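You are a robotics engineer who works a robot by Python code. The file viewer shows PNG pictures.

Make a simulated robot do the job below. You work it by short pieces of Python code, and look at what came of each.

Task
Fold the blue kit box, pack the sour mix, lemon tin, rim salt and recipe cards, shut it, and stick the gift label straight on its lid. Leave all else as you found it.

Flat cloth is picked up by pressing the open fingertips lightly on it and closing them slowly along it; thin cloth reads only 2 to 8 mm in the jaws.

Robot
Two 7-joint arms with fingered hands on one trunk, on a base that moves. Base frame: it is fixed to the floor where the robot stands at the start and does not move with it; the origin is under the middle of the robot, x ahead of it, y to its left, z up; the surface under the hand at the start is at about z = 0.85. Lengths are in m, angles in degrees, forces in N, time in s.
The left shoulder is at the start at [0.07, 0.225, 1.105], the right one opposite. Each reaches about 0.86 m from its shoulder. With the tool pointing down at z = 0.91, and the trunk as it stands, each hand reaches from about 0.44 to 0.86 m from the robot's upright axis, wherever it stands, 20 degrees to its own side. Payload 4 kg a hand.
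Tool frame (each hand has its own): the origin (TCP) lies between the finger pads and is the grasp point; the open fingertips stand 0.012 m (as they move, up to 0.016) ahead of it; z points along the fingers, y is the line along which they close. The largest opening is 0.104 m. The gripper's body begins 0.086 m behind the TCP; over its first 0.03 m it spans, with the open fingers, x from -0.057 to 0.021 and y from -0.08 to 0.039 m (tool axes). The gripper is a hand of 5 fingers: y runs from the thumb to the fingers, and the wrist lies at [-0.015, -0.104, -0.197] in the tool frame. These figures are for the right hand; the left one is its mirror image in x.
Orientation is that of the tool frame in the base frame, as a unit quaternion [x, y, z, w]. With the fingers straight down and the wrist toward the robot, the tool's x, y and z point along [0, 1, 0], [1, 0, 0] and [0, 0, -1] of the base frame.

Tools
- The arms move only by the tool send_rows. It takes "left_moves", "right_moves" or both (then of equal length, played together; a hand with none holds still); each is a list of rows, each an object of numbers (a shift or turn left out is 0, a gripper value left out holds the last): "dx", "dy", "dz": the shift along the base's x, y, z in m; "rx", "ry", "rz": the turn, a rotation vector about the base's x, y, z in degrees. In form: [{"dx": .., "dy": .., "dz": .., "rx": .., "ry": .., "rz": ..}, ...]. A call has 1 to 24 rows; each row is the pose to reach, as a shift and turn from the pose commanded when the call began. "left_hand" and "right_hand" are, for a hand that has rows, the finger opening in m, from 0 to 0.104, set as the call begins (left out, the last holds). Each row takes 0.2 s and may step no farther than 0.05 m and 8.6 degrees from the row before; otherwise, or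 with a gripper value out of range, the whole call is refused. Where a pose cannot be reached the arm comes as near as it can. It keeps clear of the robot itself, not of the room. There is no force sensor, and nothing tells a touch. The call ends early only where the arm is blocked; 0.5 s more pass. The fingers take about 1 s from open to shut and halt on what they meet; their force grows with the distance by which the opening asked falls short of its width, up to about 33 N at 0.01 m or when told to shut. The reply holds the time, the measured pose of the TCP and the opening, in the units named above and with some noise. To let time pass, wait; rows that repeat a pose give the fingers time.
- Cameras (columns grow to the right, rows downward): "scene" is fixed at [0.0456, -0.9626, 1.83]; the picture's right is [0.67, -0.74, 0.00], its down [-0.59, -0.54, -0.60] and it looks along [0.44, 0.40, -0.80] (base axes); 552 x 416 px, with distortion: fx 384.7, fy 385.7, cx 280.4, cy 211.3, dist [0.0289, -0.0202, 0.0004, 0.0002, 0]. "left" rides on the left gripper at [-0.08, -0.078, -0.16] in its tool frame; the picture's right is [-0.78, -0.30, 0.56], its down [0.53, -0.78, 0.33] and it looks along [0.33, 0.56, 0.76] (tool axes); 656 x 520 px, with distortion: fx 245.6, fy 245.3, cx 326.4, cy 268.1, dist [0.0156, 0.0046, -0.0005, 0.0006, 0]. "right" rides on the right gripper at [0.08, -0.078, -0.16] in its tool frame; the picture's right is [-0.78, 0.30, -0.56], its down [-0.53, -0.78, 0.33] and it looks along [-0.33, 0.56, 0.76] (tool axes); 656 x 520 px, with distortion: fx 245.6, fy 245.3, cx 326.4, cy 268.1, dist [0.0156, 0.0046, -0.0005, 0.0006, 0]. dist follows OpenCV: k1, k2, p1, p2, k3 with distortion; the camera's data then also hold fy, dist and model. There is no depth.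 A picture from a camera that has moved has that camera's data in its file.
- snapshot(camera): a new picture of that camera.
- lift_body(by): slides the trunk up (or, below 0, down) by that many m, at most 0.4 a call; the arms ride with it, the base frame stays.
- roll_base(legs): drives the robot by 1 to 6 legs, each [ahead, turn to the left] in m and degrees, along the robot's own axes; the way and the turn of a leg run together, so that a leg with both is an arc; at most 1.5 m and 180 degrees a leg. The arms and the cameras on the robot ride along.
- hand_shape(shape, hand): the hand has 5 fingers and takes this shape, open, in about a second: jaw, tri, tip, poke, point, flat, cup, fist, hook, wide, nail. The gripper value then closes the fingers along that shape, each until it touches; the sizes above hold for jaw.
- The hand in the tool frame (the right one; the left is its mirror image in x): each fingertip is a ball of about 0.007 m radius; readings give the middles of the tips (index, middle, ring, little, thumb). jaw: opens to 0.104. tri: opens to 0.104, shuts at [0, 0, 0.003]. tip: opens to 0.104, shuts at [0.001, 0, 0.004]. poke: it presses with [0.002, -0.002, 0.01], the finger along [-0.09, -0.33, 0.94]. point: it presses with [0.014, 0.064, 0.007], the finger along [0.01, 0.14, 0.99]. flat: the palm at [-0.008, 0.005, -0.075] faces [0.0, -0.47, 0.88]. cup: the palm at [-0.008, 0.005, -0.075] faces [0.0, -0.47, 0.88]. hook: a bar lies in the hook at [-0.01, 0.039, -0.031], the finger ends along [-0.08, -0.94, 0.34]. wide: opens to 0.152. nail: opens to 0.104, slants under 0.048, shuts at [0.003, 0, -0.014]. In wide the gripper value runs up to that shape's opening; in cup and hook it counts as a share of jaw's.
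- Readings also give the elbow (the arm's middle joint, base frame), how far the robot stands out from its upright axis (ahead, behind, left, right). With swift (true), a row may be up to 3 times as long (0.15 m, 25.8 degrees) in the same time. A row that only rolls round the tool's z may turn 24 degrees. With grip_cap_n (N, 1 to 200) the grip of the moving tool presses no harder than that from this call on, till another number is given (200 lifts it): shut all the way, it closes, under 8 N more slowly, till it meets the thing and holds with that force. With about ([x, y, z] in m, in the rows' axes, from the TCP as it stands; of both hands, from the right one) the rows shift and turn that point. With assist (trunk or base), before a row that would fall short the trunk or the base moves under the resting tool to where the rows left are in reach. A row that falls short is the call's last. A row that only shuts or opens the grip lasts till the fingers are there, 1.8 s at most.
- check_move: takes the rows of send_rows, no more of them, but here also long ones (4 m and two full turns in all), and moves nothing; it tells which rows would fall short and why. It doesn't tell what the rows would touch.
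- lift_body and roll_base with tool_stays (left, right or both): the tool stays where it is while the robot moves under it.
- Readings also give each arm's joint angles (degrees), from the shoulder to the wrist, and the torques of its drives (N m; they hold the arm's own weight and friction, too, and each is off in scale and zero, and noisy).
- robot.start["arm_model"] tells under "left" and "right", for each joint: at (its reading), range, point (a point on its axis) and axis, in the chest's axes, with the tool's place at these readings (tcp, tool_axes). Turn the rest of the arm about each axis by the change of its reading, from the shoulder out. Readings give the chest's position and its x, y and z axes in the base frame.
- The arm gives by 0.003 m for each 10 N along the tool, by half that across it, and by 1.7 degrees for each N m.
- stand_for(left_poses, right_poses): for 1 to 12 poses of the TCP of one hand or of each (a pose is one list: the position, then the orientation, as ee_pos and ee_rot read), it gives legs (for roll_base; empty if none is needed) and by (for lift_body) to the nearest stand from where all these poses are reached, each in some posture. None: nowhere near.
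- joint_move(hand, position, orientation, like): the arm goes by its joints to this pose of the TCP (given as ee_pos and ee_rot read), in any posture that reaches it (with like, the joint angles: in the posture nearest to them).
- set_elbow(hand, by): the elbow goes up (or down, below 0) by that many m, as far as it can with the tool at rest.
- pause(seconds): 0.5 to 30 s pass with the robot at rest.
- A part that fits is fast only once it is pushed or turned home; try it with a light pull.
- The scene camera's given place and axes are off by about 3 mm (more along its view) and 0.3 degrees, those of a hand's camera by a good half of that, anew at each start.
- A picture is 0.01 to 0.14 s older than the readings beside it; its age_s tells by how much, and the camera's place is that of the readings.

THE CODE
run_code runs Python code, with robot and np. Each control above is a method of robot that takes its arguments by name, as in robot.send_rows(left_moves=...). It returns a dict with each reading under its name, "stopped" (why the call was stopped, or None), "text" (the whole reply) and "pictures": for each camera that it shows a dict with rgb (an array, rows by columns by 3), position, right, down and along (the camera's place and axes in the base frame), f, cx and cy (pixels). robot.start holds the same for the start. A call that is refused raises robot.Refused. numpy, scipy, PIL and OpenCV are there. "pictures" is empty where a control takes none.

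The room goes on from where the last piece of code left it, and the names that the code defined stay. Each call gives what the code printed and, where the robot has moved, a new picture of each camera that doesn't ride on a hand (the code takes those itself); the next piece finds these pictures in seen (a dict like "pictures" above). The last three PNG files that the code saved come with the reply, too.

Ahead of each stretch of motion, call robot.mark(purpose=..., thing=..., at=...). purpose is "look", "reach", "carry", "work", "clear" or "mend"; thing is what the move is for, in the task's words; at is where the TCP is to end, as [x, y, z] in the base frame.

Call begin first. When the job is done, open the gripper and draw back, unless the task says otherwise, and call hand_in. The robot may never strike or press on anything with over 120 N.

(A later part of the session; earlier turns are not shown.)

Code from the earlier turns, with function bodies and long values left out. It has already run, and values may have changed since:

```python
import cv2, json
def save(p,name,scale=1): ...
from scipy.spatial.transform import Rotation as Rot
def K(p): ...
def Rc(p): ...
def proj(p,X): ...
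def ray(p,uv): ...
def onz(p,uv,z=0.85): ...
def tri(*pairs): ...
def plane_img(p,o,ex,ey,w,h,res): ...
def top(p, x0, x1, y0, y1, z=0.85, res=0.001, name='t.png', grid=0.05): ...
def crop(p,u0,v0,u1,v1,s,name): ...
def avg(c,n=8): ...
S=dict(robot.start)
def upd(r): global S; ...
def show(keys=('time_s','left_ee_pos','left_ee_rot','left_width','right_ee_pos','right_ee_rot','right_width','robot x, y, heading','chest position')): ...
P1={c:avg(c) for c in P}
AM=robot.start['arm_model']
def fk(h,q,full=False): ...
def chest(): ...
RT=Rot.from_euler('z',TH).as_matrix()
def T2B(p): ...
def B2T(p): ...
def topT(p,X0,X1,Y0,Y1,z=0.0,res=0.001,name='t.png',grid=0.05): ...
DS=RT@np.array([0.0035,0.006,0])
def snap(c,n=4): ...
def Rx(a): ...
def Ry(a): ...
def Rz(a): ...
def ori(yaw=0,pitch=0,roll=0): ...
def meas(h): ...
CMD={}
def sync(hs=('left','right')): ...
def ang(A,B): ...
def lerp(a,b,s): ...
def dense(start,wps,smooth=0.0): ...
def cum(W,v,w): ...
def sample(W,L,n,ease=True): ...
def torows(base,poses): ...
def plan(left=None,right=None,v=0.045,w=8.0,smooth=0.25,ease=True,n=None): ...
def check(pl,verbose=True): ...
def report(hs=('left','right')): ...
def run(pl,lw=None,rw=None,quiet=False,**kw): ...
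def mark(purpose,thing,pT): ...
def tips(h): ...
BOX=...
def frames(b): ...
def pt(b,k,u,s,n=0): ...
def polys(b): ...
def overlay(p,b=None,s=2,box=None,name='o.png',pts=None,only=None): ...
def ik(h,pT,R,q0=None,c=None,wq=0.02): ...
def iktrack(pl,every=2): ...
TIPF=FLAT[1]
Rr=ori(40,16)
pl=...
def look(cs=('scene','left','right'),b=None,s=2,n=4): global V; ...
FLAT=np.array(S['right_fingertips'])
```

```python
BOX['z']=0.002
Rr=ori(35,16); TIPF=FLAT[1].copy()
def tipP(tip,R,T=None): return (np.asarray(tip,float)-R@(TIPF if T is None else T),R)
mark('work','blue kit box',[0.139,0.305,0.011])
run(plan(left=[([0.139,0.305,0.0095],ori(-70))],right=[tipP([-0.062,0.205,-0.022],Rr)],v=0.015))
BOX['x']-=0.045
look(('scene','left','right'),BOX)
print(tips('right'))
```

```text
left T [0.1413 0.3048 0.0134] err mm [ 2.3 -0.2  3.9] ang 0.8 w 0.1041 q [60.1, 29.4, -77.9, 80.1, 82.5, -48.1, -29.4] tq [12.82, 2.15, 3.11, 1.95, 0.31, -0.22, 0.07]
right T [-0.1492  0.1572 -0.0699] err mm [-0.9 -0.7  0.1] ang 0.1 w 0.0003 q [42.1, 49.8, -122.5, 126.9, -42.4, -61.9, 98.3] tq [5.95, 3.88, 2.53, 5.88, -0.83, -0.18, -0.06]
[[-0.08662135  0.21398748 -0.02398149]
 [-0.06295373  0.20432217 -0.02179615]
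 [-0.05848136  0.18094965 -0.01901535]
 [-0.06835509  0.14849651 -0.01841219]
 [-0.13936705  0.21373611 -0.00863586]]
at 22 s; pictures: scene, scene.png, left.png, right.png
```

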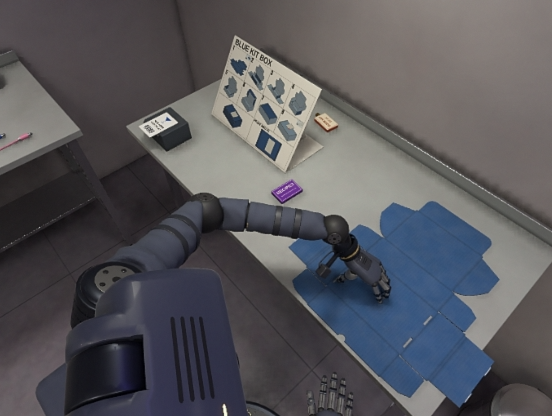

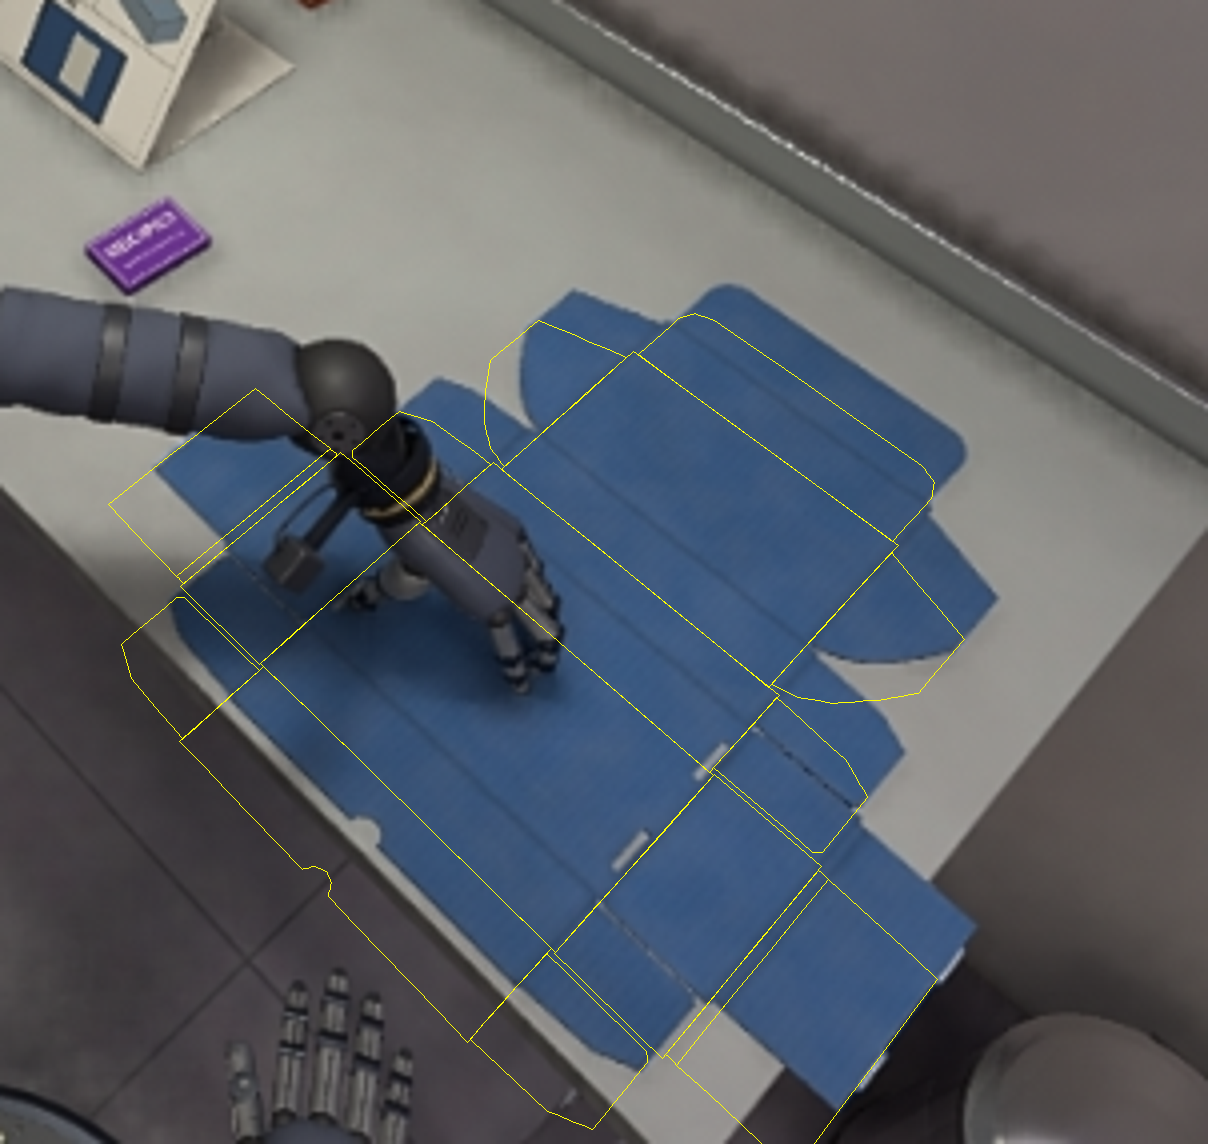

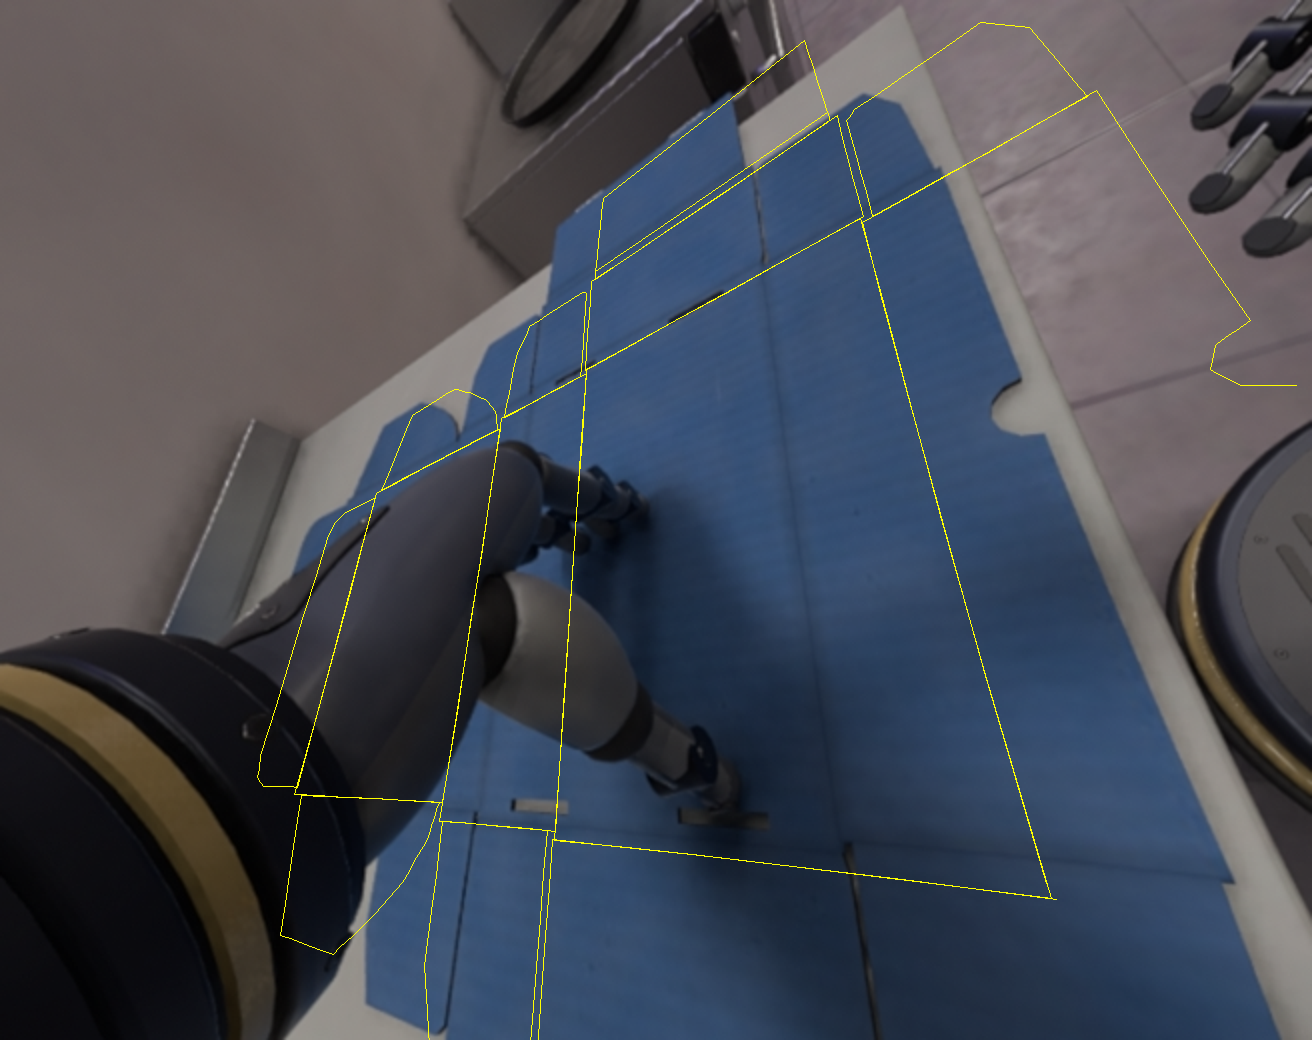

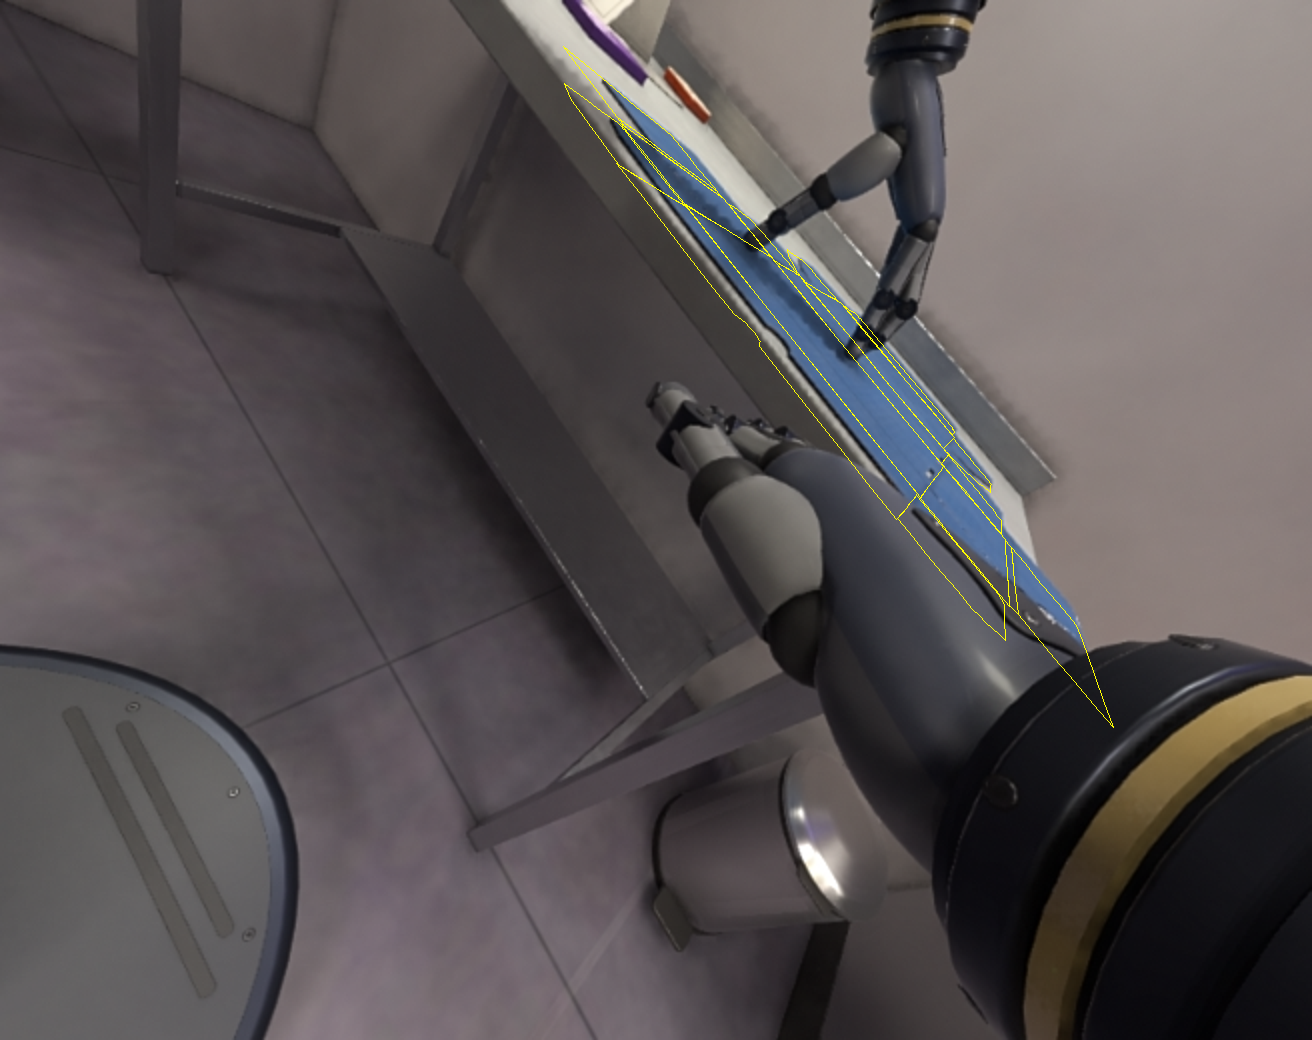

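```python
BOX['x']=0.169
def jac(h,q,pt_=None):
    p,R,pts,axs=fk(h,q,True)
    if pt_ is not None: p=p+R@pt_
    return np.array([np.r_[np.cross(a,p-o),a] for o,a in zip(pts,axs)])
def greg(h,q):
    p,R,pts,axs=fk(h,q,True); g=np.array([0,0,9.81])
    bodies=[(pts[1]*0.5+pts[3]*0.5,3),(pts[3],3),(pts[3]*0.5+pts[5]*0.5,5),(pts[5],5),(p+R@np.array([0,-0.03,-0.1]),7)]
    A=np.zeros((7,len(bodies)))
    for j,(c,k) in enumerate(bodies):
        for i in range(k): A[i,j]=np.cross(axs[i],c-pts[i])@g
    return A
FREE=[('left',[98.0,10.7,-59.3,97.2,61.8,-115.2,72.2],[15.83,1.48,4.73,-1.49,-0.51,0.31,0.01]),('left',[98.0,10.7,-59.3,97.1,61.8,-115.2,72.2],[15.45,2.27,5.29,-1.47,-0.46,0.24,-0.02]),
('left',[62.2,23.9,-75.1,68.2,87.3,-52.1,-37.8],[17.54,1.34,5.81,2.26,0.49,0.63,0.06]),
('right',[29.8,106.8,-4.3,109.6,102.3,-73.6,18.2],[4.81,11.11,6.9,-2.14,-0.19,0.72,-0.07]),('right',[30.2,106.7,-4.7,109.7,102.3,-73.7,18.3],[4.33,11.2,7.12,-1.88,-0.25,0.82,-0.03]),
('right',[43.8,51.2,-123.1,129.8,-41.3,-62.5,96.9],[6.33,3.89,2.58,5.6,-0.78,-0.09,-0.08]),('right',[42.1,49.8,-122.5,126.9,-42.4,-61.9,98.3],[5.95,3.88,2.53,5.88,-0.83,-0.18,-0.06])]
from scipy.optimize import nnls
A=np.vstack([greg(h,q) for h,q,t in FREE]); b=np.concatenate([t for h,q,t in FREE]); MS=nnls(A,b)[0]; print(MS); print(np.round((A@MS-b).reshape(-1,7),2))
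def force(h,q=None,t=None,ptool=None):
    q=S[h+'_joint angles'] if q is None else q; t=S[h+'_joint torques'] if t is None else t
    d=greg(h,q)@MS-np.array(t); w=np.array([0.5,0.5,0.7,0.8,2,2,2])
    F=np.linalg.lstsq(jac(h,q,ptool)[:,:3]*w[:,None],d*w,rcond=None)[0]
    return np.round(RT.T@chest()[1]@F,1)
print(force('left',*FREE[2][1:]),force('left',[62.3,23.3,-76.3,66.6,88.6,-50.5,-39.2],[15.31,0.76,4.55,1.44,0.22,0.53,0.0]),force('left'))
crop(V['left'],560,0,656,150,8,'c.png'); crop(V['right'],370,60,500,200,8,'c2.png'); crop(V['left'],280,220,400,420,6,'c3.png')
```

```text
[5.5026628  0.         0.         1.02480803 0.91097209]
[[-0.16 -1.05  1.23  0.8  -0.07 -0.    0.07]
 [ 0.23 -1.84  0.67  0.78 -0.12  0.07  0.1 ]
 [-0.22 -0.88  0.41  0.38 -0.05 -0.17  0.02]
 [-0.15  0.16 -0.58 -0.23  0.11 -0.05  0.15]
 [ 0.31  0.03 -0.8  -0.48  0.17 -0.15  0.11]
 [-0.26  0.1  -0.26 -0.18  0.05  0.06  0.19]
 [ 0.08  0.08 -0.24 -0.5   0.1   0.14  0.17]]
[-0.7 -0.2  0.4] [-1.7  1.   5.3] [ 1.7 -0.5  6.2]
at 22 s; pictures: c.png, c2.png, c3.png
```

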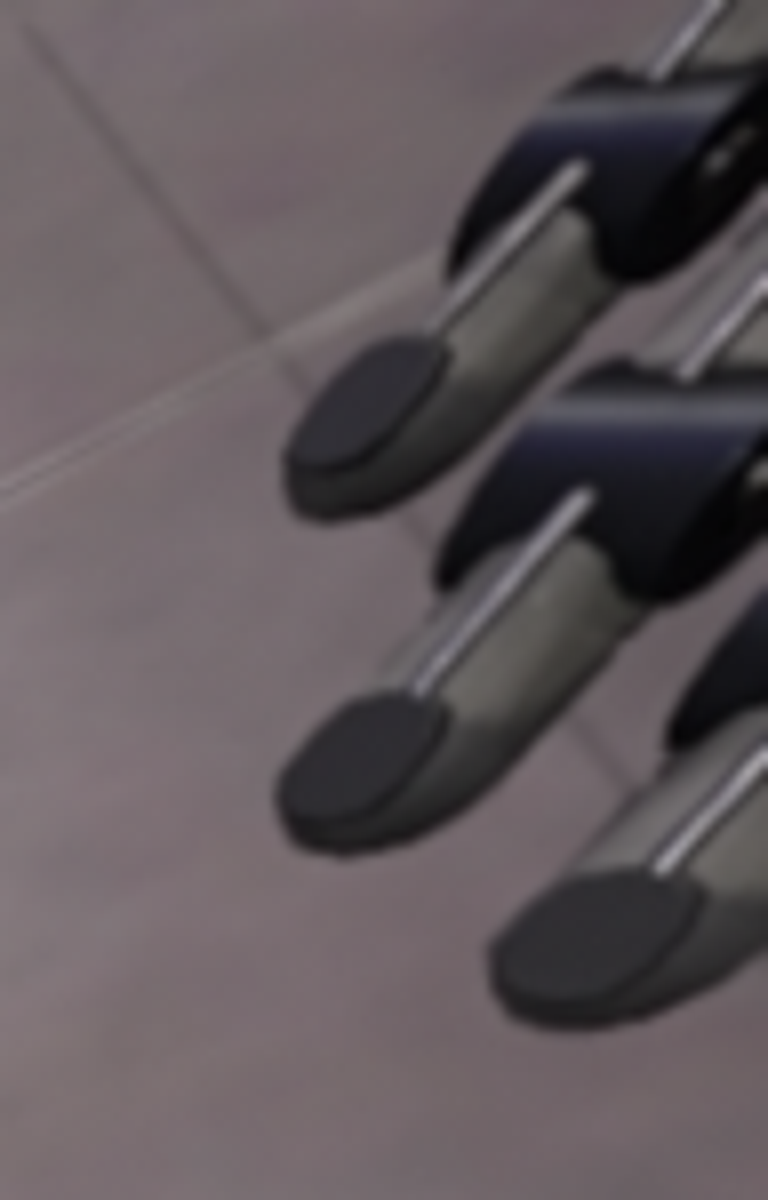

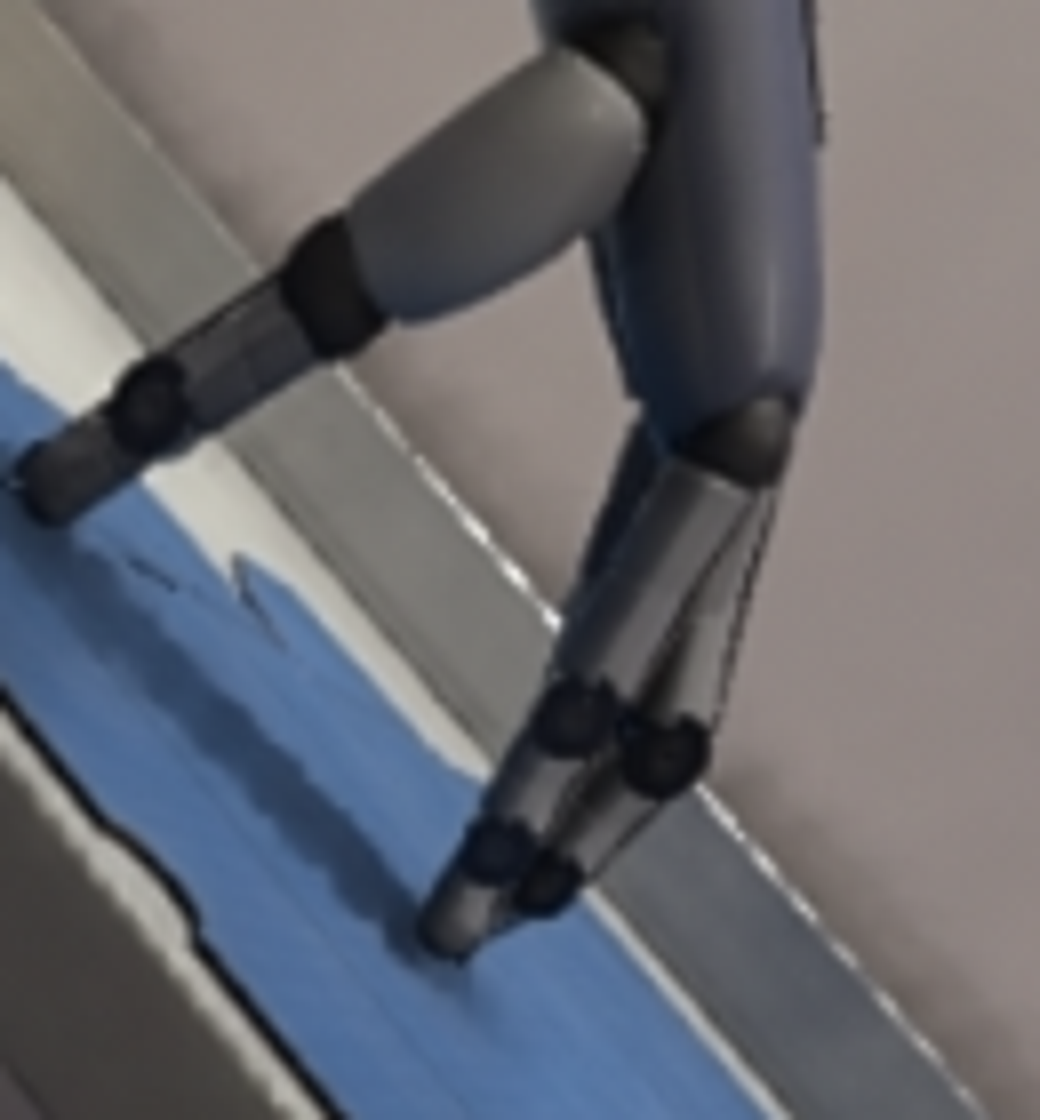

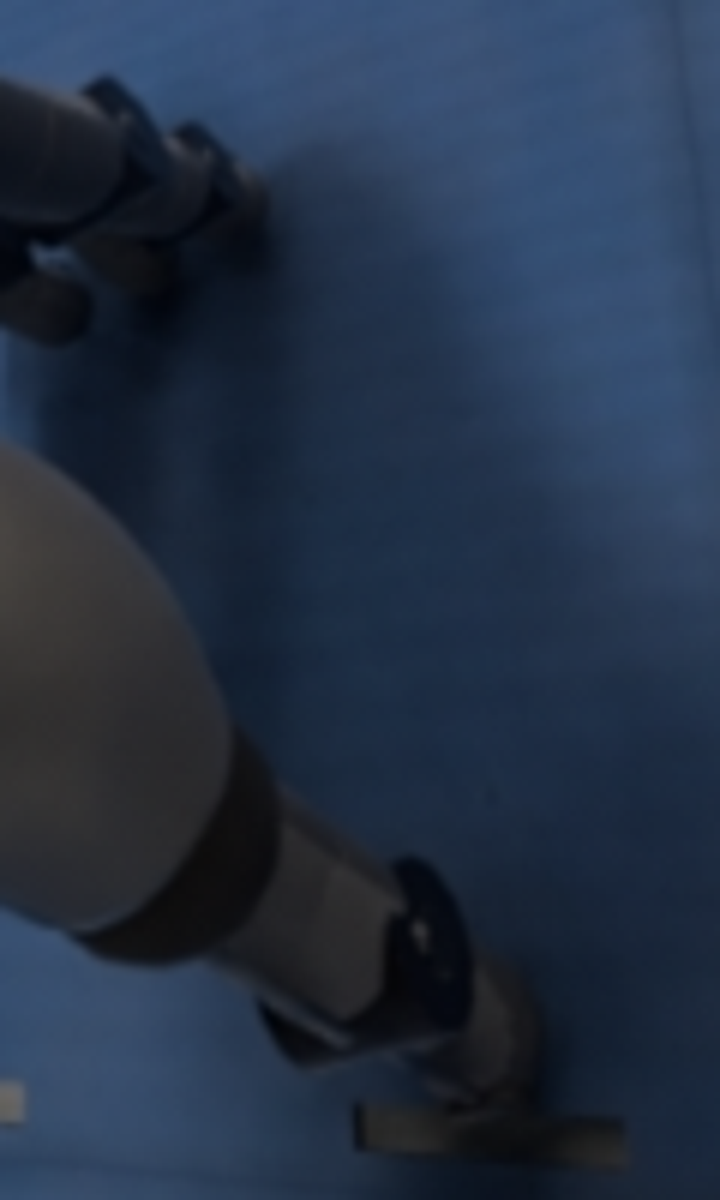

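```python
Rd=ori(30,8)
mark('mend','blue kit box',tipP([0.068,0.245,0.007],Rd)[0])
pl=plan(left=[([0.139,0.305,0.026],ori(-70))],right=[tipP([-0.05,0.22,0.035],ori(33,14)),tipP([0.05,0.245,0.04],Rd),tipP([0.068,0.245,0.0065],Rd)],v=0.035)
check(pl); run(pl); print(force('right'),force('left')); print(tips('right'))
```

```text
every row is in reach
left fingertips at the last pose, as now bent (base frame): [[0.538, -0.87, 0.873], [0.555, -0.869, 0.872], [0.572, -0.863, 0.876], [0.585, -0.857, 0.895], [0.515, -0.755, 0.874]]
right fingertips at the last pose, as now bent (base frame): [[0.431, -0.849, 0.857], [0.451, -0.865, 0.857], [0.452, -0.888, 0.86], [0.437, -0.918, 0.866], [0.381, -0.839, 0.877]]
left T [0.1386 0.3053 0.0254] err mm [-0.4  0.3 -0.6] ang 0.3 w 0.1035 q [61.2, 29.8, -77.7, 81.5, 82.4, -49.9, -28.0] tq [16.14, 1.44, 5.73, 1.95, 0.43, 0.72, 0.06]
right T [-0.0281  0.2033 -0.0269] err mm [-1.   0.6  0.5] ang 0.2 w 0.0003 q [58.2, 39.8, -110.0, 122.9, -2.0, -61.4, 85.5] tq [9.92, 0.81, 5.13, 3.77, -0.7, -0.1, -0.02]
[-0.6  0.   0.5] [-0.9  0.5  1.7]
[[ 0.04740804  0.25864153  0.01157402]
 [ 0.06711029  0.24529906  0.00742556]
 [ 0.06967515  0.22207578  0.01153782]
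 [ 0.05726506  0.19079208  0.01582501]
 [-0.00640605  0.26281962  0.02817424]]
at 24 s; pictures: scene
```

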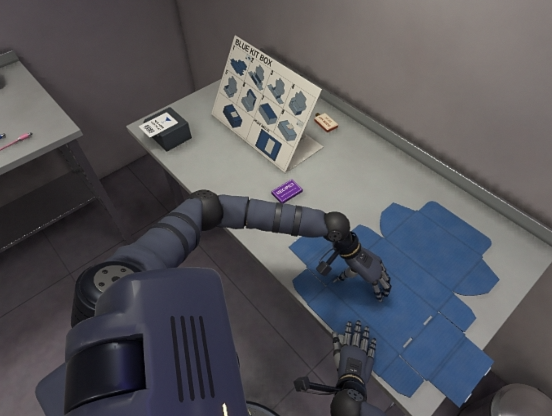

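```python
print(S['right_fingertips'])
mark('work','blue kit box',tipP([0.023,0.245,0.003],Rd)[0])
ps=[tipP([0.068,0.245,0.0025],Rd)]+[tipP([0.068-0.045*s,0.245,0.0025],Rd) for s in (0.15,0.45,0.75,0.93,1)]
run({'right':ps}); print(force('right')); print(S['right_fingertips'])
BOX['x']=0.124
look(('scene','left'),BOX)
```

```text
[[0.0102, 0.0976, -0.0248], [-0.0112, 0.1073, -0.0192], [-0.0326, 0.0986, -0.0246], [-0.0535, 0.0731, -0.0326], [0.0407, 0.0559, -0.0476]]
right T [-0.0709  0.2036 -0.0294] err mm [1.1 0.9 2. ] ang 0.9 w 0.0003 q [54.2, 39.7, -113.0, 127.6, -9.5, -67.7, 88.5] tq [6.76, 1.5, 2.5, 4.72, 0.07, 0.17, -0.1]
[3.1 1.  2.3]
[[0.0104, 0.0958, -0.0255], [-0.0108, 0.1074, -0.0209], [-0.0326, 0.0986, -0.0246], [-0.0555, 0.0727, -0.0334], [0.0407, 0.0559, -0.0476]]
at 25 s; pictures: scene, scene.png, left.png
```

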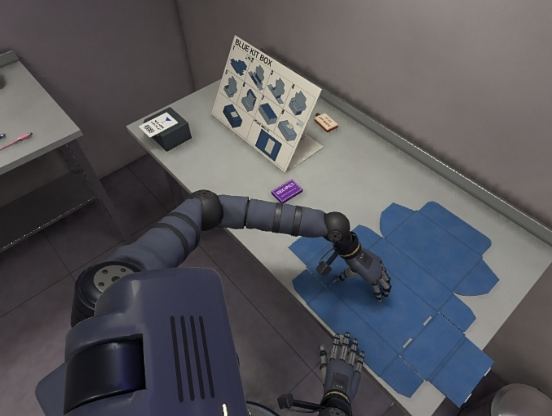

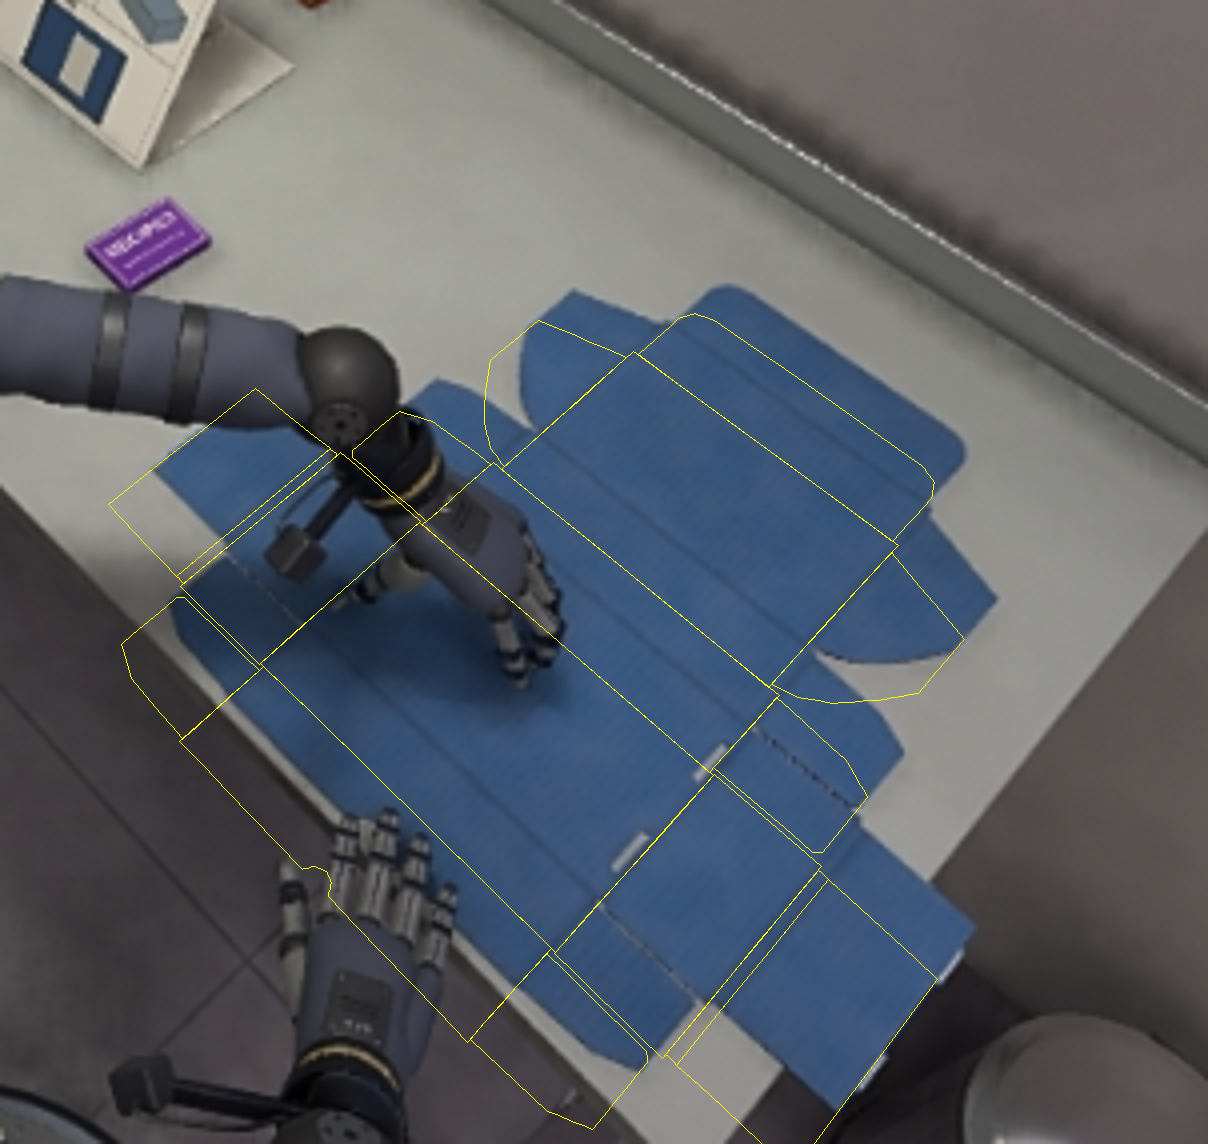

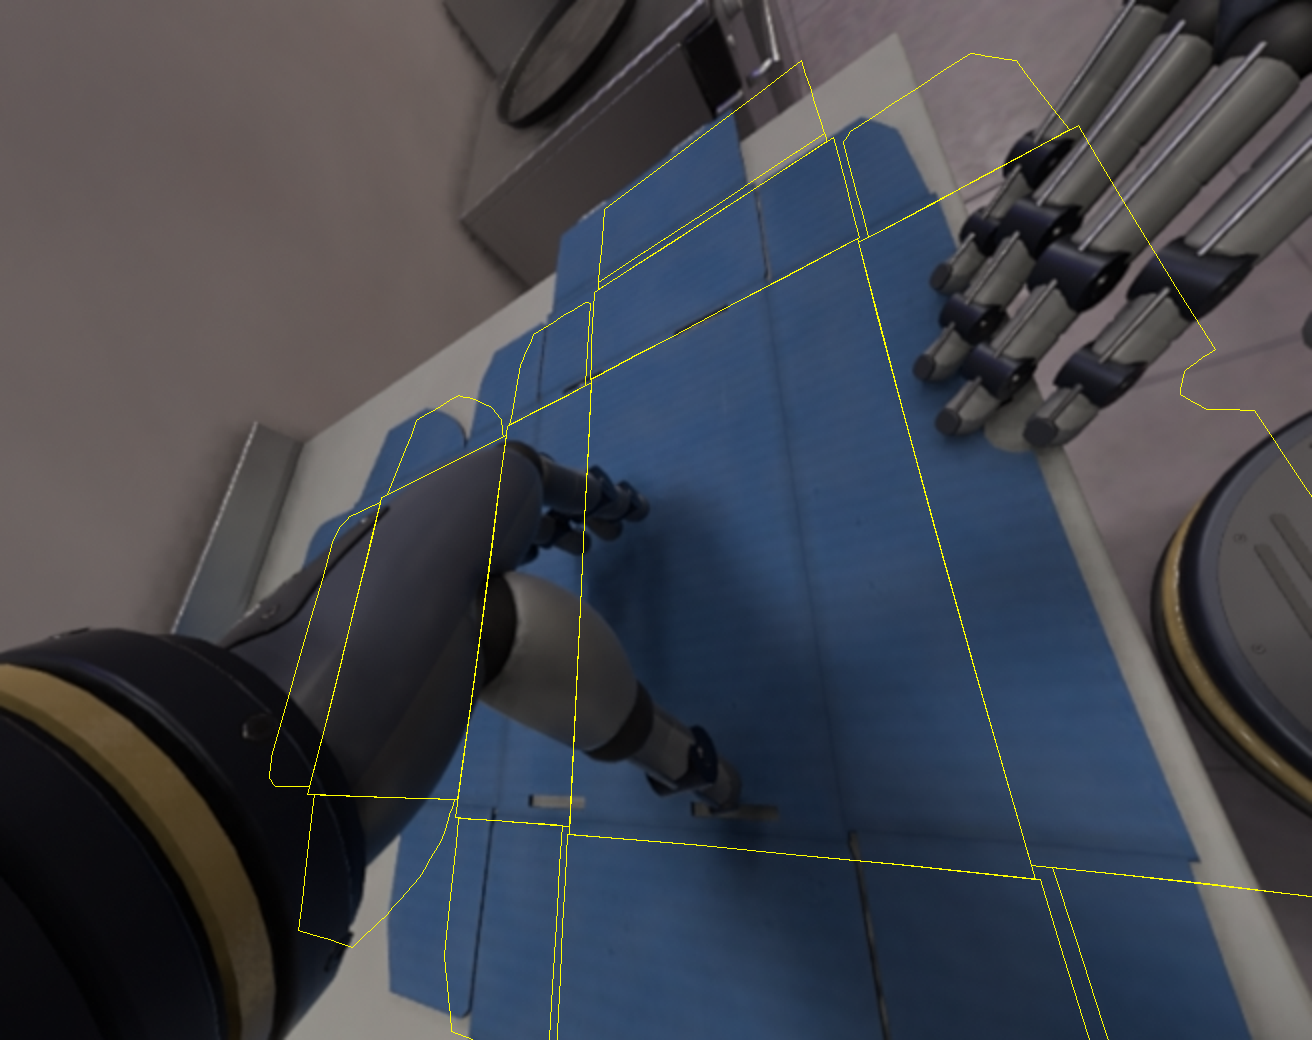

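```python
BOX['x']=0.169
a=dict(P1['scene']); a['position']=a['position']+DS
A=np.asarray(topT(a,0.3,0.6,0.03,0.46,z=0.002,res=0.0005,name=None,grid=0)).astype(np.float32)
B=np.asarray(topT(V['scene'],0.3,0.6,0.03,0.46,z=0.002,res=0.0005,name=None,grid=0)).astype(np.float32)
f=lambda I:(I[...,2]-I[...,0])/(I.sum(-1)+1)
w=np.eye(2,3,dtype=np.float32)
print(cv2.findTransformECC(f(A),f(B),w,cv2.MOTION_EUCLIDEAN))
print(robot.start['text'][:300]); print([m for m in dir(robot) if not m.startswith('_')])
```

```text
(0.9994594985252436, array([[ 1.0000000e+00,  5.7174941e-05,  1.4626741e-02],
       [-5.7174941e-05,  1.0000000e+00,  1.3713192e+00]], dtype=float32))
time_s: 0.0
left_ee_pos: [0.5061, -0.0109, 1.1237]
left_ee_rot: [0.707, 0.707, 0.0, 0.0]
left_width: 0.1039
left_shape: jaw
left_fingertips: [[-0.0067, 0.058, 0.0018], [0.0107, 0.059, 0.0038], [0.0285, 0.0602, -0.0004], [0.0439, 0.0572, -0.0192], [0.0002, -0.0586, 0.0017]]
left_joint angles: [98.0, 
['Refused', 'start']
at 25 s; pictures: none, as the robot has not moved
```

```python
BOX['x']=0.1683
Rp=ori(45,75); G=np.array([0.132,-0.021,0.002])
mark('reach','blue kit box side panel',G-0.04*Rp[:,2]+[0,-0.015,0])
pl=plan(right=[tipP([0.02,0.22,0.05],ori(32,14)),([-0.04,0.0,0.07],ori(38,40))],v=0.045)
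check(pl); run(pl)
upd(robot.hand_shape(shape='jaw',hand='right'))
pre=G-0.035*Rp[:,2]+[0,-0.02,0]
pl=plan(right=[([0.03,-0.11,0.03],ori(45,68)),(pre,Rp)])
check(pl); iktrack(pl,3)
```

```text
every row is in reach
right fingertips at the last pose, as now bent (base frame): [[0.363, -1.057, 1.001], [0.385, -1.069, 1.006], [0.388, -1.093, 1.002], [0.379, -1.125, 0.992], [0.309, -1.056, 0.992]]
right T [-0.0418  0.0029  0.0699] err mm [-1.8  2.9 -0.1] ang 0.3 w 0.0003 q [46.7, 89.1, -106.5, 124.9, -102.3, -35.2, 156.6] tq [4.42, 6.87, 4.2, 3.89, -0.14, -1.12, -0.12]
right hand would fall short: row 3, 4, 5, 6, 7 (row 3: joint 3, 7 at its end (1 is at the shoulder); short by 0.036 m and 8.0 degrees; another posture of the arm reaches the last pose; with assist the robot looks for a place from which the rows are in reach)
right fingertips at the last pose, as now bent (base frame): [[0.471, -1.161, 0.918], [0.483, -1.172, 0.918], [0.49, -1.187, 0.92], [0.486, -1.213, 0.924], [0.449, -1.181, 0.806]]
right 0 [  47   88 -107  119 -112  -41  167] e 0.0 0.0 elbow [-0.32 -0.3   0.38] wrist [-0.19 -0.16  0.14]
right 3 [  67   63 -147   84 -105  -89  172] e 11.3 9.2 elbow [-0.2  -0.26  0.33] wrist [-0.14 -0.23  0.02]
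right 6 [  63   48 -147   71  -92  -96  172] e 20.1 14.4 elbow [-0.14 -0.21  0.29] wrist [-0.07 -0.19 -0.02]
at 29 s; pictures: scene
```

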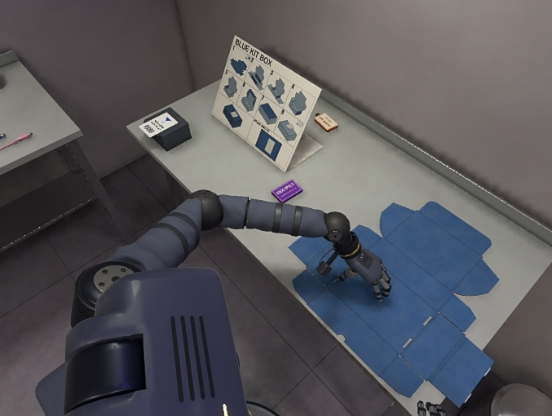

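```python
def ikall(h,pT,R,c=None,step=15):
    "analytic family: list of (q, margin, elbow T)"
    cp,C=chest() if c is None else c
    p=C.T@(T2B(pT)-cp); Rr=C.T@RT@R
    p0,Rz0,pts,axs=fk(h,[0]*7,True); wl=Rz0.T@(pts[5]-p0); w=p+Rr@wl; sh=pts[1]
    a=pts[3]-sh; b=pts[5]-pts[3]; d=np.linalg.norm(w-sh)
    q4s=np.linspace(2,144,300); L=np.array([np.linalg.norm(a+Rot.from_rotvec(axs[3]*np.radians(t)).apply(b)) for t in q4s[::10]])
    Ls=np.interp(q4s,q4s[::10],L)
    if d>L.max() or d<L.min()-0.005: return []
    q4=q4s[3+np.argmin(abs(Ls[3:]-d))]; R4=Rot.from_rotvec(axs[3]*np.radians(q4)).as_matrix()
    v=a+R4@b; u=(w-sh)/d; Ra=Rot.align_vectors([u],[v/np.linalg.norm(v)])[0].as_matrix()
    lo,hi=np.array(AM[h]['range']).T; sg=1 if h=='left' else -1; out=[]
    for sw in range(0,360,step):
        Rs=Rot.from_rotvec(u*np.radians(sw)).as_matrix()@Ra
        e=Rot.from_matrix(Rs).as_euler('YXZ',degrees=True)
        for e1 in (e,np.array([e[0]+180,180-e[1],e[2]+180])):
            q123=(np.array([-e1[0],sg*e1[1],sg*e1[2]])+180)%360-180
            if (q123<lo[:3]).any() or (q123>hi[:3]).any(): continue
            f=Rot.from_matrix((Rs@R4).T@Rr@Rz0.T).as_euler('ZYZ',degrees=True)
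            for f1 in (f,np.array([f[0]+180,-f[1],f[2]+180])):
                q=np.r_[q123,q4,(np.array([sg*f1[0],-f1[1],sg*f1[2]])+180)%360-180]
                m=np.minimum(q-lo,hi-q).min()
                if m>0: out.append((q,m,B2T(cp+C@(sh+Rs@a))))
    return out
import warnings; warnings.filterwarnings('ignore')
def fam(h,p,R,c=None,step=20):
    o=ikall(h,p,R,c,step)
    for q,m,e in sorted(o,key=lambda t:(t[0][5]>0,t[2][2])): print(np.round(q).astype(int),'m %.0f'%m,'elbow',np.round(e,2))
    print('--'); return o
fam('right',*CMD['right']); fam('right',G,Rp); fam('right',G+[-0.046,-0.1,0],Rp)
Rq=ori(45,105,0)@Rz(180); print(np.round(Rq,2))
Rq=ori(45,95,0)@Rz(180); fam('right',G,Rq);
```

```text
[ -7 -17  53 125  73 -96 -74] m 6 elbow [-0.37  0.11  0.08]
[-19  -5  40 125  81 -78 -70] m 18 elbow [-0.44  0.04  0.09]
[-29   9  30 125  89 -60 -69] m 19 elbow [-0.48 -0.04  0.11]
[-37  24  22 125  99 -42 -70] m 19 elbow [-0.5  -0.12  0.15]
[-43  41  15 125 115 -25 -80] m 19 elbow [-0.49 -0.2   0.21]
[ -52   75    2  125 -123  -20  172] m 0 elbow [-0.39 -0.29  0.33]
[  -7  -17   53  125 -107   96  106] m 6 elbow [-0.37  0.11  0.08]
[-19  -5  40 125 -99  78 110] m 18 elbow [-0.44  0.04  0.09]
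[-29   9  30 125 -91  60 111] m 19 elbow [-0.48 -0.04  0.11]
[-37  24  22 125 -81  42 110] m 19 elbow [-0.5  -0.12  0.15]
[-43  41  15 125 -65  25 100] m 19 elbow [-0.49 -0.2   0.21]
[-49  57   9 125 -13  12  55] m 17 elbow [-0.46 -0.26  0.27]
[-52  75   2 125  57  20  -8] m 14 elbow [-0.39 -0.29  0.33]
--
[  13   13   25   49  123  -85 -118] m 30 elbow [-0.25 -0.05  0.1 ]
[  17    6   42   49  105  -92 -115] m 23 elbow [-0.23 -0.02  0.1 ]
[  11   20    7   49  142  -78 -124] m 22 elbow [-0.26 -0.09  0.1 ]
[  24    1   60   49   87 -101 -114] m 14 elbow [-0.2   0.01  0.11]
[  11   28  -12   49  162  -74 -132] m 2 elbow [-0.27 -0.13  0.12]
[  31   -2   79   49   69 -109 -116] m 6 elbow [-0.17  0.02  0.12]
[  21   42  -55   49 -157  -75 -149] m 7 elbow [-0.23 -0.18  0.17]
[  32   45  -80   49 -137  -80 -157] m 15 elbow [-0.21 -0.19  0.19]
[  43   44 -106   49 -118  -87 -162] m 10 elbow [-0.17 -0.19  0.22]
[  52   41 -131   49 -100  -95 -165] m 7 elbow [-0.14 -0.17  0.23]
[ 13  13  25  49 -57  85  62] m 30 elbow [-0.25 -0.05  0.1 ]
[ 17   6  42  49 -75  92  65] m 23 elbow [-0.23 -0.02  0.1 ]
[ 11  20   7  49 -38  78  56] m 37 elbow [-0.26 -0.09  0.1 ]
[ 24   1  60  49 -93 101  66] m 14 elbow [-0.2   0.01  0.11]
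[ 11  28 -12  49 -18  74  48] m 41 elbow [-0.27 -0.13  0.12]
[  31   -2   79   49 -111  109   64] m 6 elbow [-0.17  0.02  0.12]
[ 14  36 -32  49   3  73  39] m 42 elbow [-0.25 -0.16  0.14]
[ 21  42 -55  49  23  75  31] m 40 elbow [-0.23 -0.18  0.17]
[ 32  45 -80  49  43  80  23] m 35 elbow [-0.21 -0.19  0.19]
[  43   44 -106   49   62   87   18] m 28 elbow [-0.17 -0.19  0.22]
[  52   41 -131   49   80   95   15] m 16 elbow [-0.14 -0.17  0.23]
--
[  16   19   43   38  112 -101 -115] m 14 elbow [-0.24 -0.09  0.11]
[  21   15   60   38   93 -107 -114] m 8 elbow [-0.22 -0.08  0.11]
[  12   24   25   38  130  -95 -119] m 20 elbow [-0.26 -0.12  0.12]
[  27   13   78   38   74 -114 -115] m 1 elbow [-0.19 -0.06  0.12]
[  10   30    7   38  149  -91 -124] m 15 elbow [-0.27 -0.14  0.13]
[  20   47  -56   38 -154  -90 -143] m 10 elbow [-0.25 -0.2   0.18]
[  29   49  -82   38 -135  -94 -149] m 21 elbow [-0.22 -0.21  0.2 ]
[  38   49 -108   38 -117  -99 -153] m 16 elbow [-0.2  -0.21  0.22]
[  46   45 -133   38  -99 -105 -155] m 10 elbow [-0.17 -0.2   0.23]
[ 16  19  43  38 -68 101  65] m 14 elbow [-0.24 -0.09  0.11]
[ 21  15  60  38 -87 107  66] m 8 elbow [-0.22 -0.08  0.11]
[ 12  24  25  38 -50  95  61] m 20 elbow [-0.26 -0.12  0.12]
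[  27   13   78   38 -106  114   65] m 1 elbow [-0.19 -0.06  0.12]
[ 10  30   7  38 -31  91  56] m 24 elbow [-0.27 -0.14  0.13]
[ 11  37 -12  38 -12  88  50] m 27 elbow [-0.27 -0.17  0.14]
[ 14  42 -33  38   7  88  43] m 27 elbow [-0.26 -0.19  0.16]
[ 20  47 -56  38  26  90  37] m 25 elbow [-0.25 -0.2   0.18]
[ 29  49 -82  38  45  94  31] m 21 elbow [-0.22 -0.21  0.2 ]
[  38   49 -108   38   63   99   27] m 16 elbow [-0.2  -0.21  0.22]
[  46   45 -133   38   81  105   25] m 10 elbow [-0.17 -0.2   0.23]
--
[[ 0.71  0.18  0.68]
 [-0.71  0.18  0.68]
 [ 0.   -0.97  0.26]]
[  5   4  29  89  57 -79 104] m 27 elbow [-0.3  -0.01  0.08]
[ 13  -7  44  89  44 -90  95] m 16 elbow [-0.26  0.05  0.09]
[  0  17  16  89  69 -66 111] m 40 elbow [-0.32 -0.08  0.09]
[ 24 -15  61  89  29 -99  83] m 8 elbow [-0.2   0.1   0.11]
[ -3  30   2  89  80 -52 115] m 53 elbow [-0.33 -0.14  0.12]
[  38  -20   80   89   13 -104   69] m 3 elbow [-0.15  0.12  0.15]
[ -1  44 -14  89  94 -38 116] m 55 elbow [-0.32 -0.2   0.16]
[  52  -20   99   89   -5 -105   55] m 3 elbow [-0.1   0.12  0.21]
[  8  56 -35  89 113 -24 110] m 51 elbow [-0.3  -0.24  0.21]
[  66  -15  118   89  -22 -102   40] m 8 elbow [-0.06  0.1   0.26]
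[ 30  65 -69  89 158 -13  77] m 6 elbow [-0.25 -0.26  0.27]
[ 77  -7 135  89 -38 -94  28] m 12 elbow [-0.03  0.06  0.31]
[  62   65 -113   89 -133  -17   21] m 31 elbow [-0.2  -0.26  0.32]
[  83   56 -146   89 -103  -30    3] m 1 elbow [-0.15 -0.24  0.36]
[   5    4   29   89 -123   79  -76] m 27 elbow [-0.3  -0.01  0.08]
[  13   -7   44   89 -136   90  -85] m 16 elbow [-0.26  0.05  0.09]
[   0   17   16   89 -111   66  -69] m 40 elbow [-0.32 -0.08  0.09]
[  24  -15   61   89 -151   99  -97] m 8 elbow [-0.2   0.1   0.11]
[  -3   30    2   89 -100   52  -65] m 53 elbow [-0.33 -0.14  0.12]
[ -1  44 -14  89 -86  38 -64] m 55 elbow [-0.32 -0.2   0.16]
[  8  56 -35  89 -67  24 -70] m 55 elbow [-0.3  -0.24  0.21]
[  66  -15  118   89  158  102 -140] m 6 elbow [-0.06  0.1   0.26]
[  30   65  -69   89  -22   13 -103] m 55 elbow [-0.25 -0.26  0.27]
[  77   -7  135   89  142   94 -152] m 12 elbow [-0.03  0.06  0.31]
[  62   65 -113   89   47   17 -159] m 13 elbow [-0.2  -0.26  0.32]
--
at 29 s; pictures: none, as the robot has not moved
```

```python
def handpts(h):
    s=1 if h=='right' else -1
    Pn=np.array(S[h+'_fingertips']).tolist()+[[s*0.08,-0.078,-0.16],[-0.015*s,-0.104,-0.197],[s*-0.045,0.035,-0.07],[s*0.015,0.035,-0.07]]
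    return np.array(Pn)
def jpath(h,q1,n=11):
    q0=np.array(S[h+'_joint angles']); cp,C=chest()
    for s in np.linspace(0,1,n):
        p,R=fk(h,q0+(np.array(q1)-q0)*s); X=B2T(cp+(p+handpts(h)@R.T)@C.T)
        print('%.1f'%s,'tcp',np.round(B2T(cp+C@p),3),'max X,Y',np.round(X[:,:2].max(0),3),'minz %.3f'%X[:,2].min(),'thumb',np.round(X[4],3))
pre=G-0.04*Rp[:,2]+[0,-0.03,0.0]
o=fam('right',pre,Rp)
q1=[q for q,m,e in o if q[5]>0 and -95<q[2]<-60][0]; print(q1); jpath('right',q1)
```

```text
[  15   12   44   49  109  -96 -111] m 19 elbow [-0.24 -0.05  0.1 ]
[  10   18   27   49  127  -89 -115] m 26 elbow [-0.27 -0.09  0.1 ]
[  22    7   61   49   91 -105 -110] m 10 elbow [-0.21 -0.03  0.1 ]
[   8   26    9   49  145  -83 -121] m 19 elbow [-0.28 -0.12  0.11]
[  29    4   79   49   72 -113 -111] m 2 elbow [-0.18 -0.01  0.12]
[  18   47  -53   49 -156  -80 -146] m 8 elbow [-0.25 -0.21  0.18]
[  29   51  -79   49 -137  -85 -153] m 19 elbow [-0.22 -0.22  0.21]
[  42   50 -108   49 -119  -92 -159] m 13 elbow [-0.19 -0.21  0.23]
[  52   46 -134   49 -101 -100 -162] m 10 elbow [-0.16 -0.2   0.25]
[ 15  12  44  49 -71  96  69] m 19 elbow [-0.24 -0.05  0.1 ]
[ 10  18  27  49 -53  89  65] m 26 elbow [-0.27 -0.09  0.1 ]
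[ 22   7  61  49 -89 105  70] m 10 elbow [-0.21 -0.03  0.1 ]
[  8  26   9  49 -35  83  59] m 32 elbow [-0.28 -0.12  0.11]
[  29    4   79   49 -108  113   69] m 2 elbow [-0.18 -0.01  0.12]
[  8  34  -9  49 -15  79  51] m 36 elbow [-0.28 -0.16  0.13]
[ 11  41 -29  49   4  78  42] m 37 elbow [-0.27 -0.18  0.16]
[ 18  47 -53  49  24  80  34] m 35 elbow [-0.25 -0.21  0.18]
[ 29  51 -79  49  43  85  27] m 30 elbow [-0.22 -0.22  0.21]
[  42   50 -108   49   61   92   21] m 23 elbow [-0.19 -0.21  0.23]
[  52   46 -134   49   79  100   18] m 13 elbow [-0.16 -0.2   0.25]
--
[ 29.40955537  50.75226403 -79.48347402  49.01672241  43.12941105
  85.1385638   26.57020984]
0.0 tcp [-0.041  0.002  0.069] max X,Y [0.014 0.036] minz 0.032 thumb [-0.076 -0.015  0.032]
0.1 tcp [-0.032 -0.042 -0.006] max X,Y [ 0.03  -0.003] minz -0.032 thumb [-0.073 -0.065 -0.032]
0.2 tcp [-0.039 -0.074 -0.064] max X,Y [ 0.031 -0.032] minz -0.079 thumb [-0.083 -0.101 -0.079]
0.3 tcp [-0.053 -0.09  -0.103] max X,Y [ 0.023 -0.046] minz -0.110 thumb [-0.097 -0.12  -0.11 ]
0.4 tcp [-0.064 -0.088 -0.125] max X,Y [ 0.014 -0.041] minz -0.132 thumb [-0.106 -0.121 -0.128]
0.5 tcp [-0.064 -0.072 -0.131] max X,Y [ 0.013 -0.023] minz -0.136 thumb [-0.105 -0.107 -0.135]
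0.6 tcp [-0.049 -0.05  -0.121] max X,Y [ 0.027 -0.   ] minz -0.133 thumb [-0.089 -0.085 -0.133]
0.7 tcp [-0.019 -0.031 -0.099] max X,Y [0.056 0.014] minz -0.122 thumb [-0.057 -0.062 -0.122]
0.8 tcp [ 0.023 -0.025 -0.066] max X,Y [0.091 0.011] minz -0.102 thumb [-0.011 -0.047 -0.102]
0.9 tcp [ 0.068 -0.04  -0.028] max X,Y [ 0.121 -0.015] minz -0.074 thumb [ 0.042 -0.051 -0.074]
1.0 tcp [ 0.105 -0.078  0.013] max X,Y [ 0.135 -0.062] minz -0.040 thumb [ 0.092 -0.08  -0.04 ]
at 29 s; pictures: none, as the robot has not moved
```

```python
def cshift(dx=0,dz=0,dy=0):
    cp,C=chest(); return cp+C@np.array([dx,dy,0])+[0,0,dz],C
def brief(h,p,R,c,neg=True):
    o=[t for t in ikall(h,p,R,c,15) if (t[0][5]<0)==neg and t[1]>5]
    return [(np.round(q).astype(int).tolist(),round(e[2],2)) for q,m,e in sorted(o,key=lambda t:-t[2][2]) if q[2]<-30]
for dx,dz in [(0.1,-0.1),(0.1,0.0),(0.05,-0.15)]:
  for yaw,pi in [(70,70),(85,70),(85,60)]:
    print(dx,dz,yaw,pi)
    for g in (G,G+[-0.046,-0.1,0]): print('   ',brief('right',g,ori(yaw,pi),cshift(dx,dz))[:3])
```

```text
0.1 -0.1 70 70
    [([67, 65, -125, 77, -139, -86, -154], np.float64(0.23)), ([45, 68, -94, 77, -151, -81, -146], np.float64(0.2))]
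    [([65, 70, -130, 66, -140, -103, -150], np.float64(0.24)), ([42, 73, -96, 66, -151, -98, -143], np.float64(0.22))]
0.1 -0.1 85 70
    [([66, 57, -122, 63, -148, -98, -143], np.float64(0.21))]
    []
0.1 -0.1 85 60
    [([75, 61, -127, 70, -154, -88, -141], np.float64(0.25))]
    [([74, 66, -134, 60, -154, -104, -142], np.float64(0.25))]
0.1 0.0 70 70
    [([55, 46, -134, 51, -125, -102, -158], np.float64(0.25)), ([47, 50, -115, 51, -138, -97, -153], np.float64(0.24)), ([37, 51, -94, 51, -151, -93, -148], np.float64(0.23))]
    []
0.1 0.0 85 70
    []
    []
0.1 0.0 85 60
    [([61, 45, -136, 46, -140, -101, -149], np.float64(0.27)), ([54, 48, -117, 46, -153, -97, -144], np.float64(0.26)), ([24, 43, -39, 46, 154, -97, -121], np.float64(0.18))]
    []
0.05 -0.15 70 70
    [([78, 63, -129, 76, -136, -84, -147], np.float64(0.21)), ([58, 67, -99, 76, -149, -78, -139], np.float64(0.17))]
    [([79, 69, -138, 67, -137, -99, -143], np.float64(0.21)), ([58, 73, -105, 67, -149, -94, -136], np.float64(0.19))]
0.05 -0.15 85 70
    [([74, 55, -125, 60, -144, -98, -135], np.float64(0.19)), ([62, 58, -102, 60, -157, -94, -128], np.float64(0.16))]
    [([62, 63, -108, 50, -154, -110, -128], np.float64(0.17))]
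0.05 -0.15 85 60
    [([83, 58, -129, 67, -151, -88, -134], np.float64(0.22)), ([28, 52, -31, 67, 156, -87, -101], np.float64(0.08))]
    [([83, 63, -138, 57, -150, -104, -134], np.float64(0.22))]
at 29 s; pictures: none, as the robot has not moved
```

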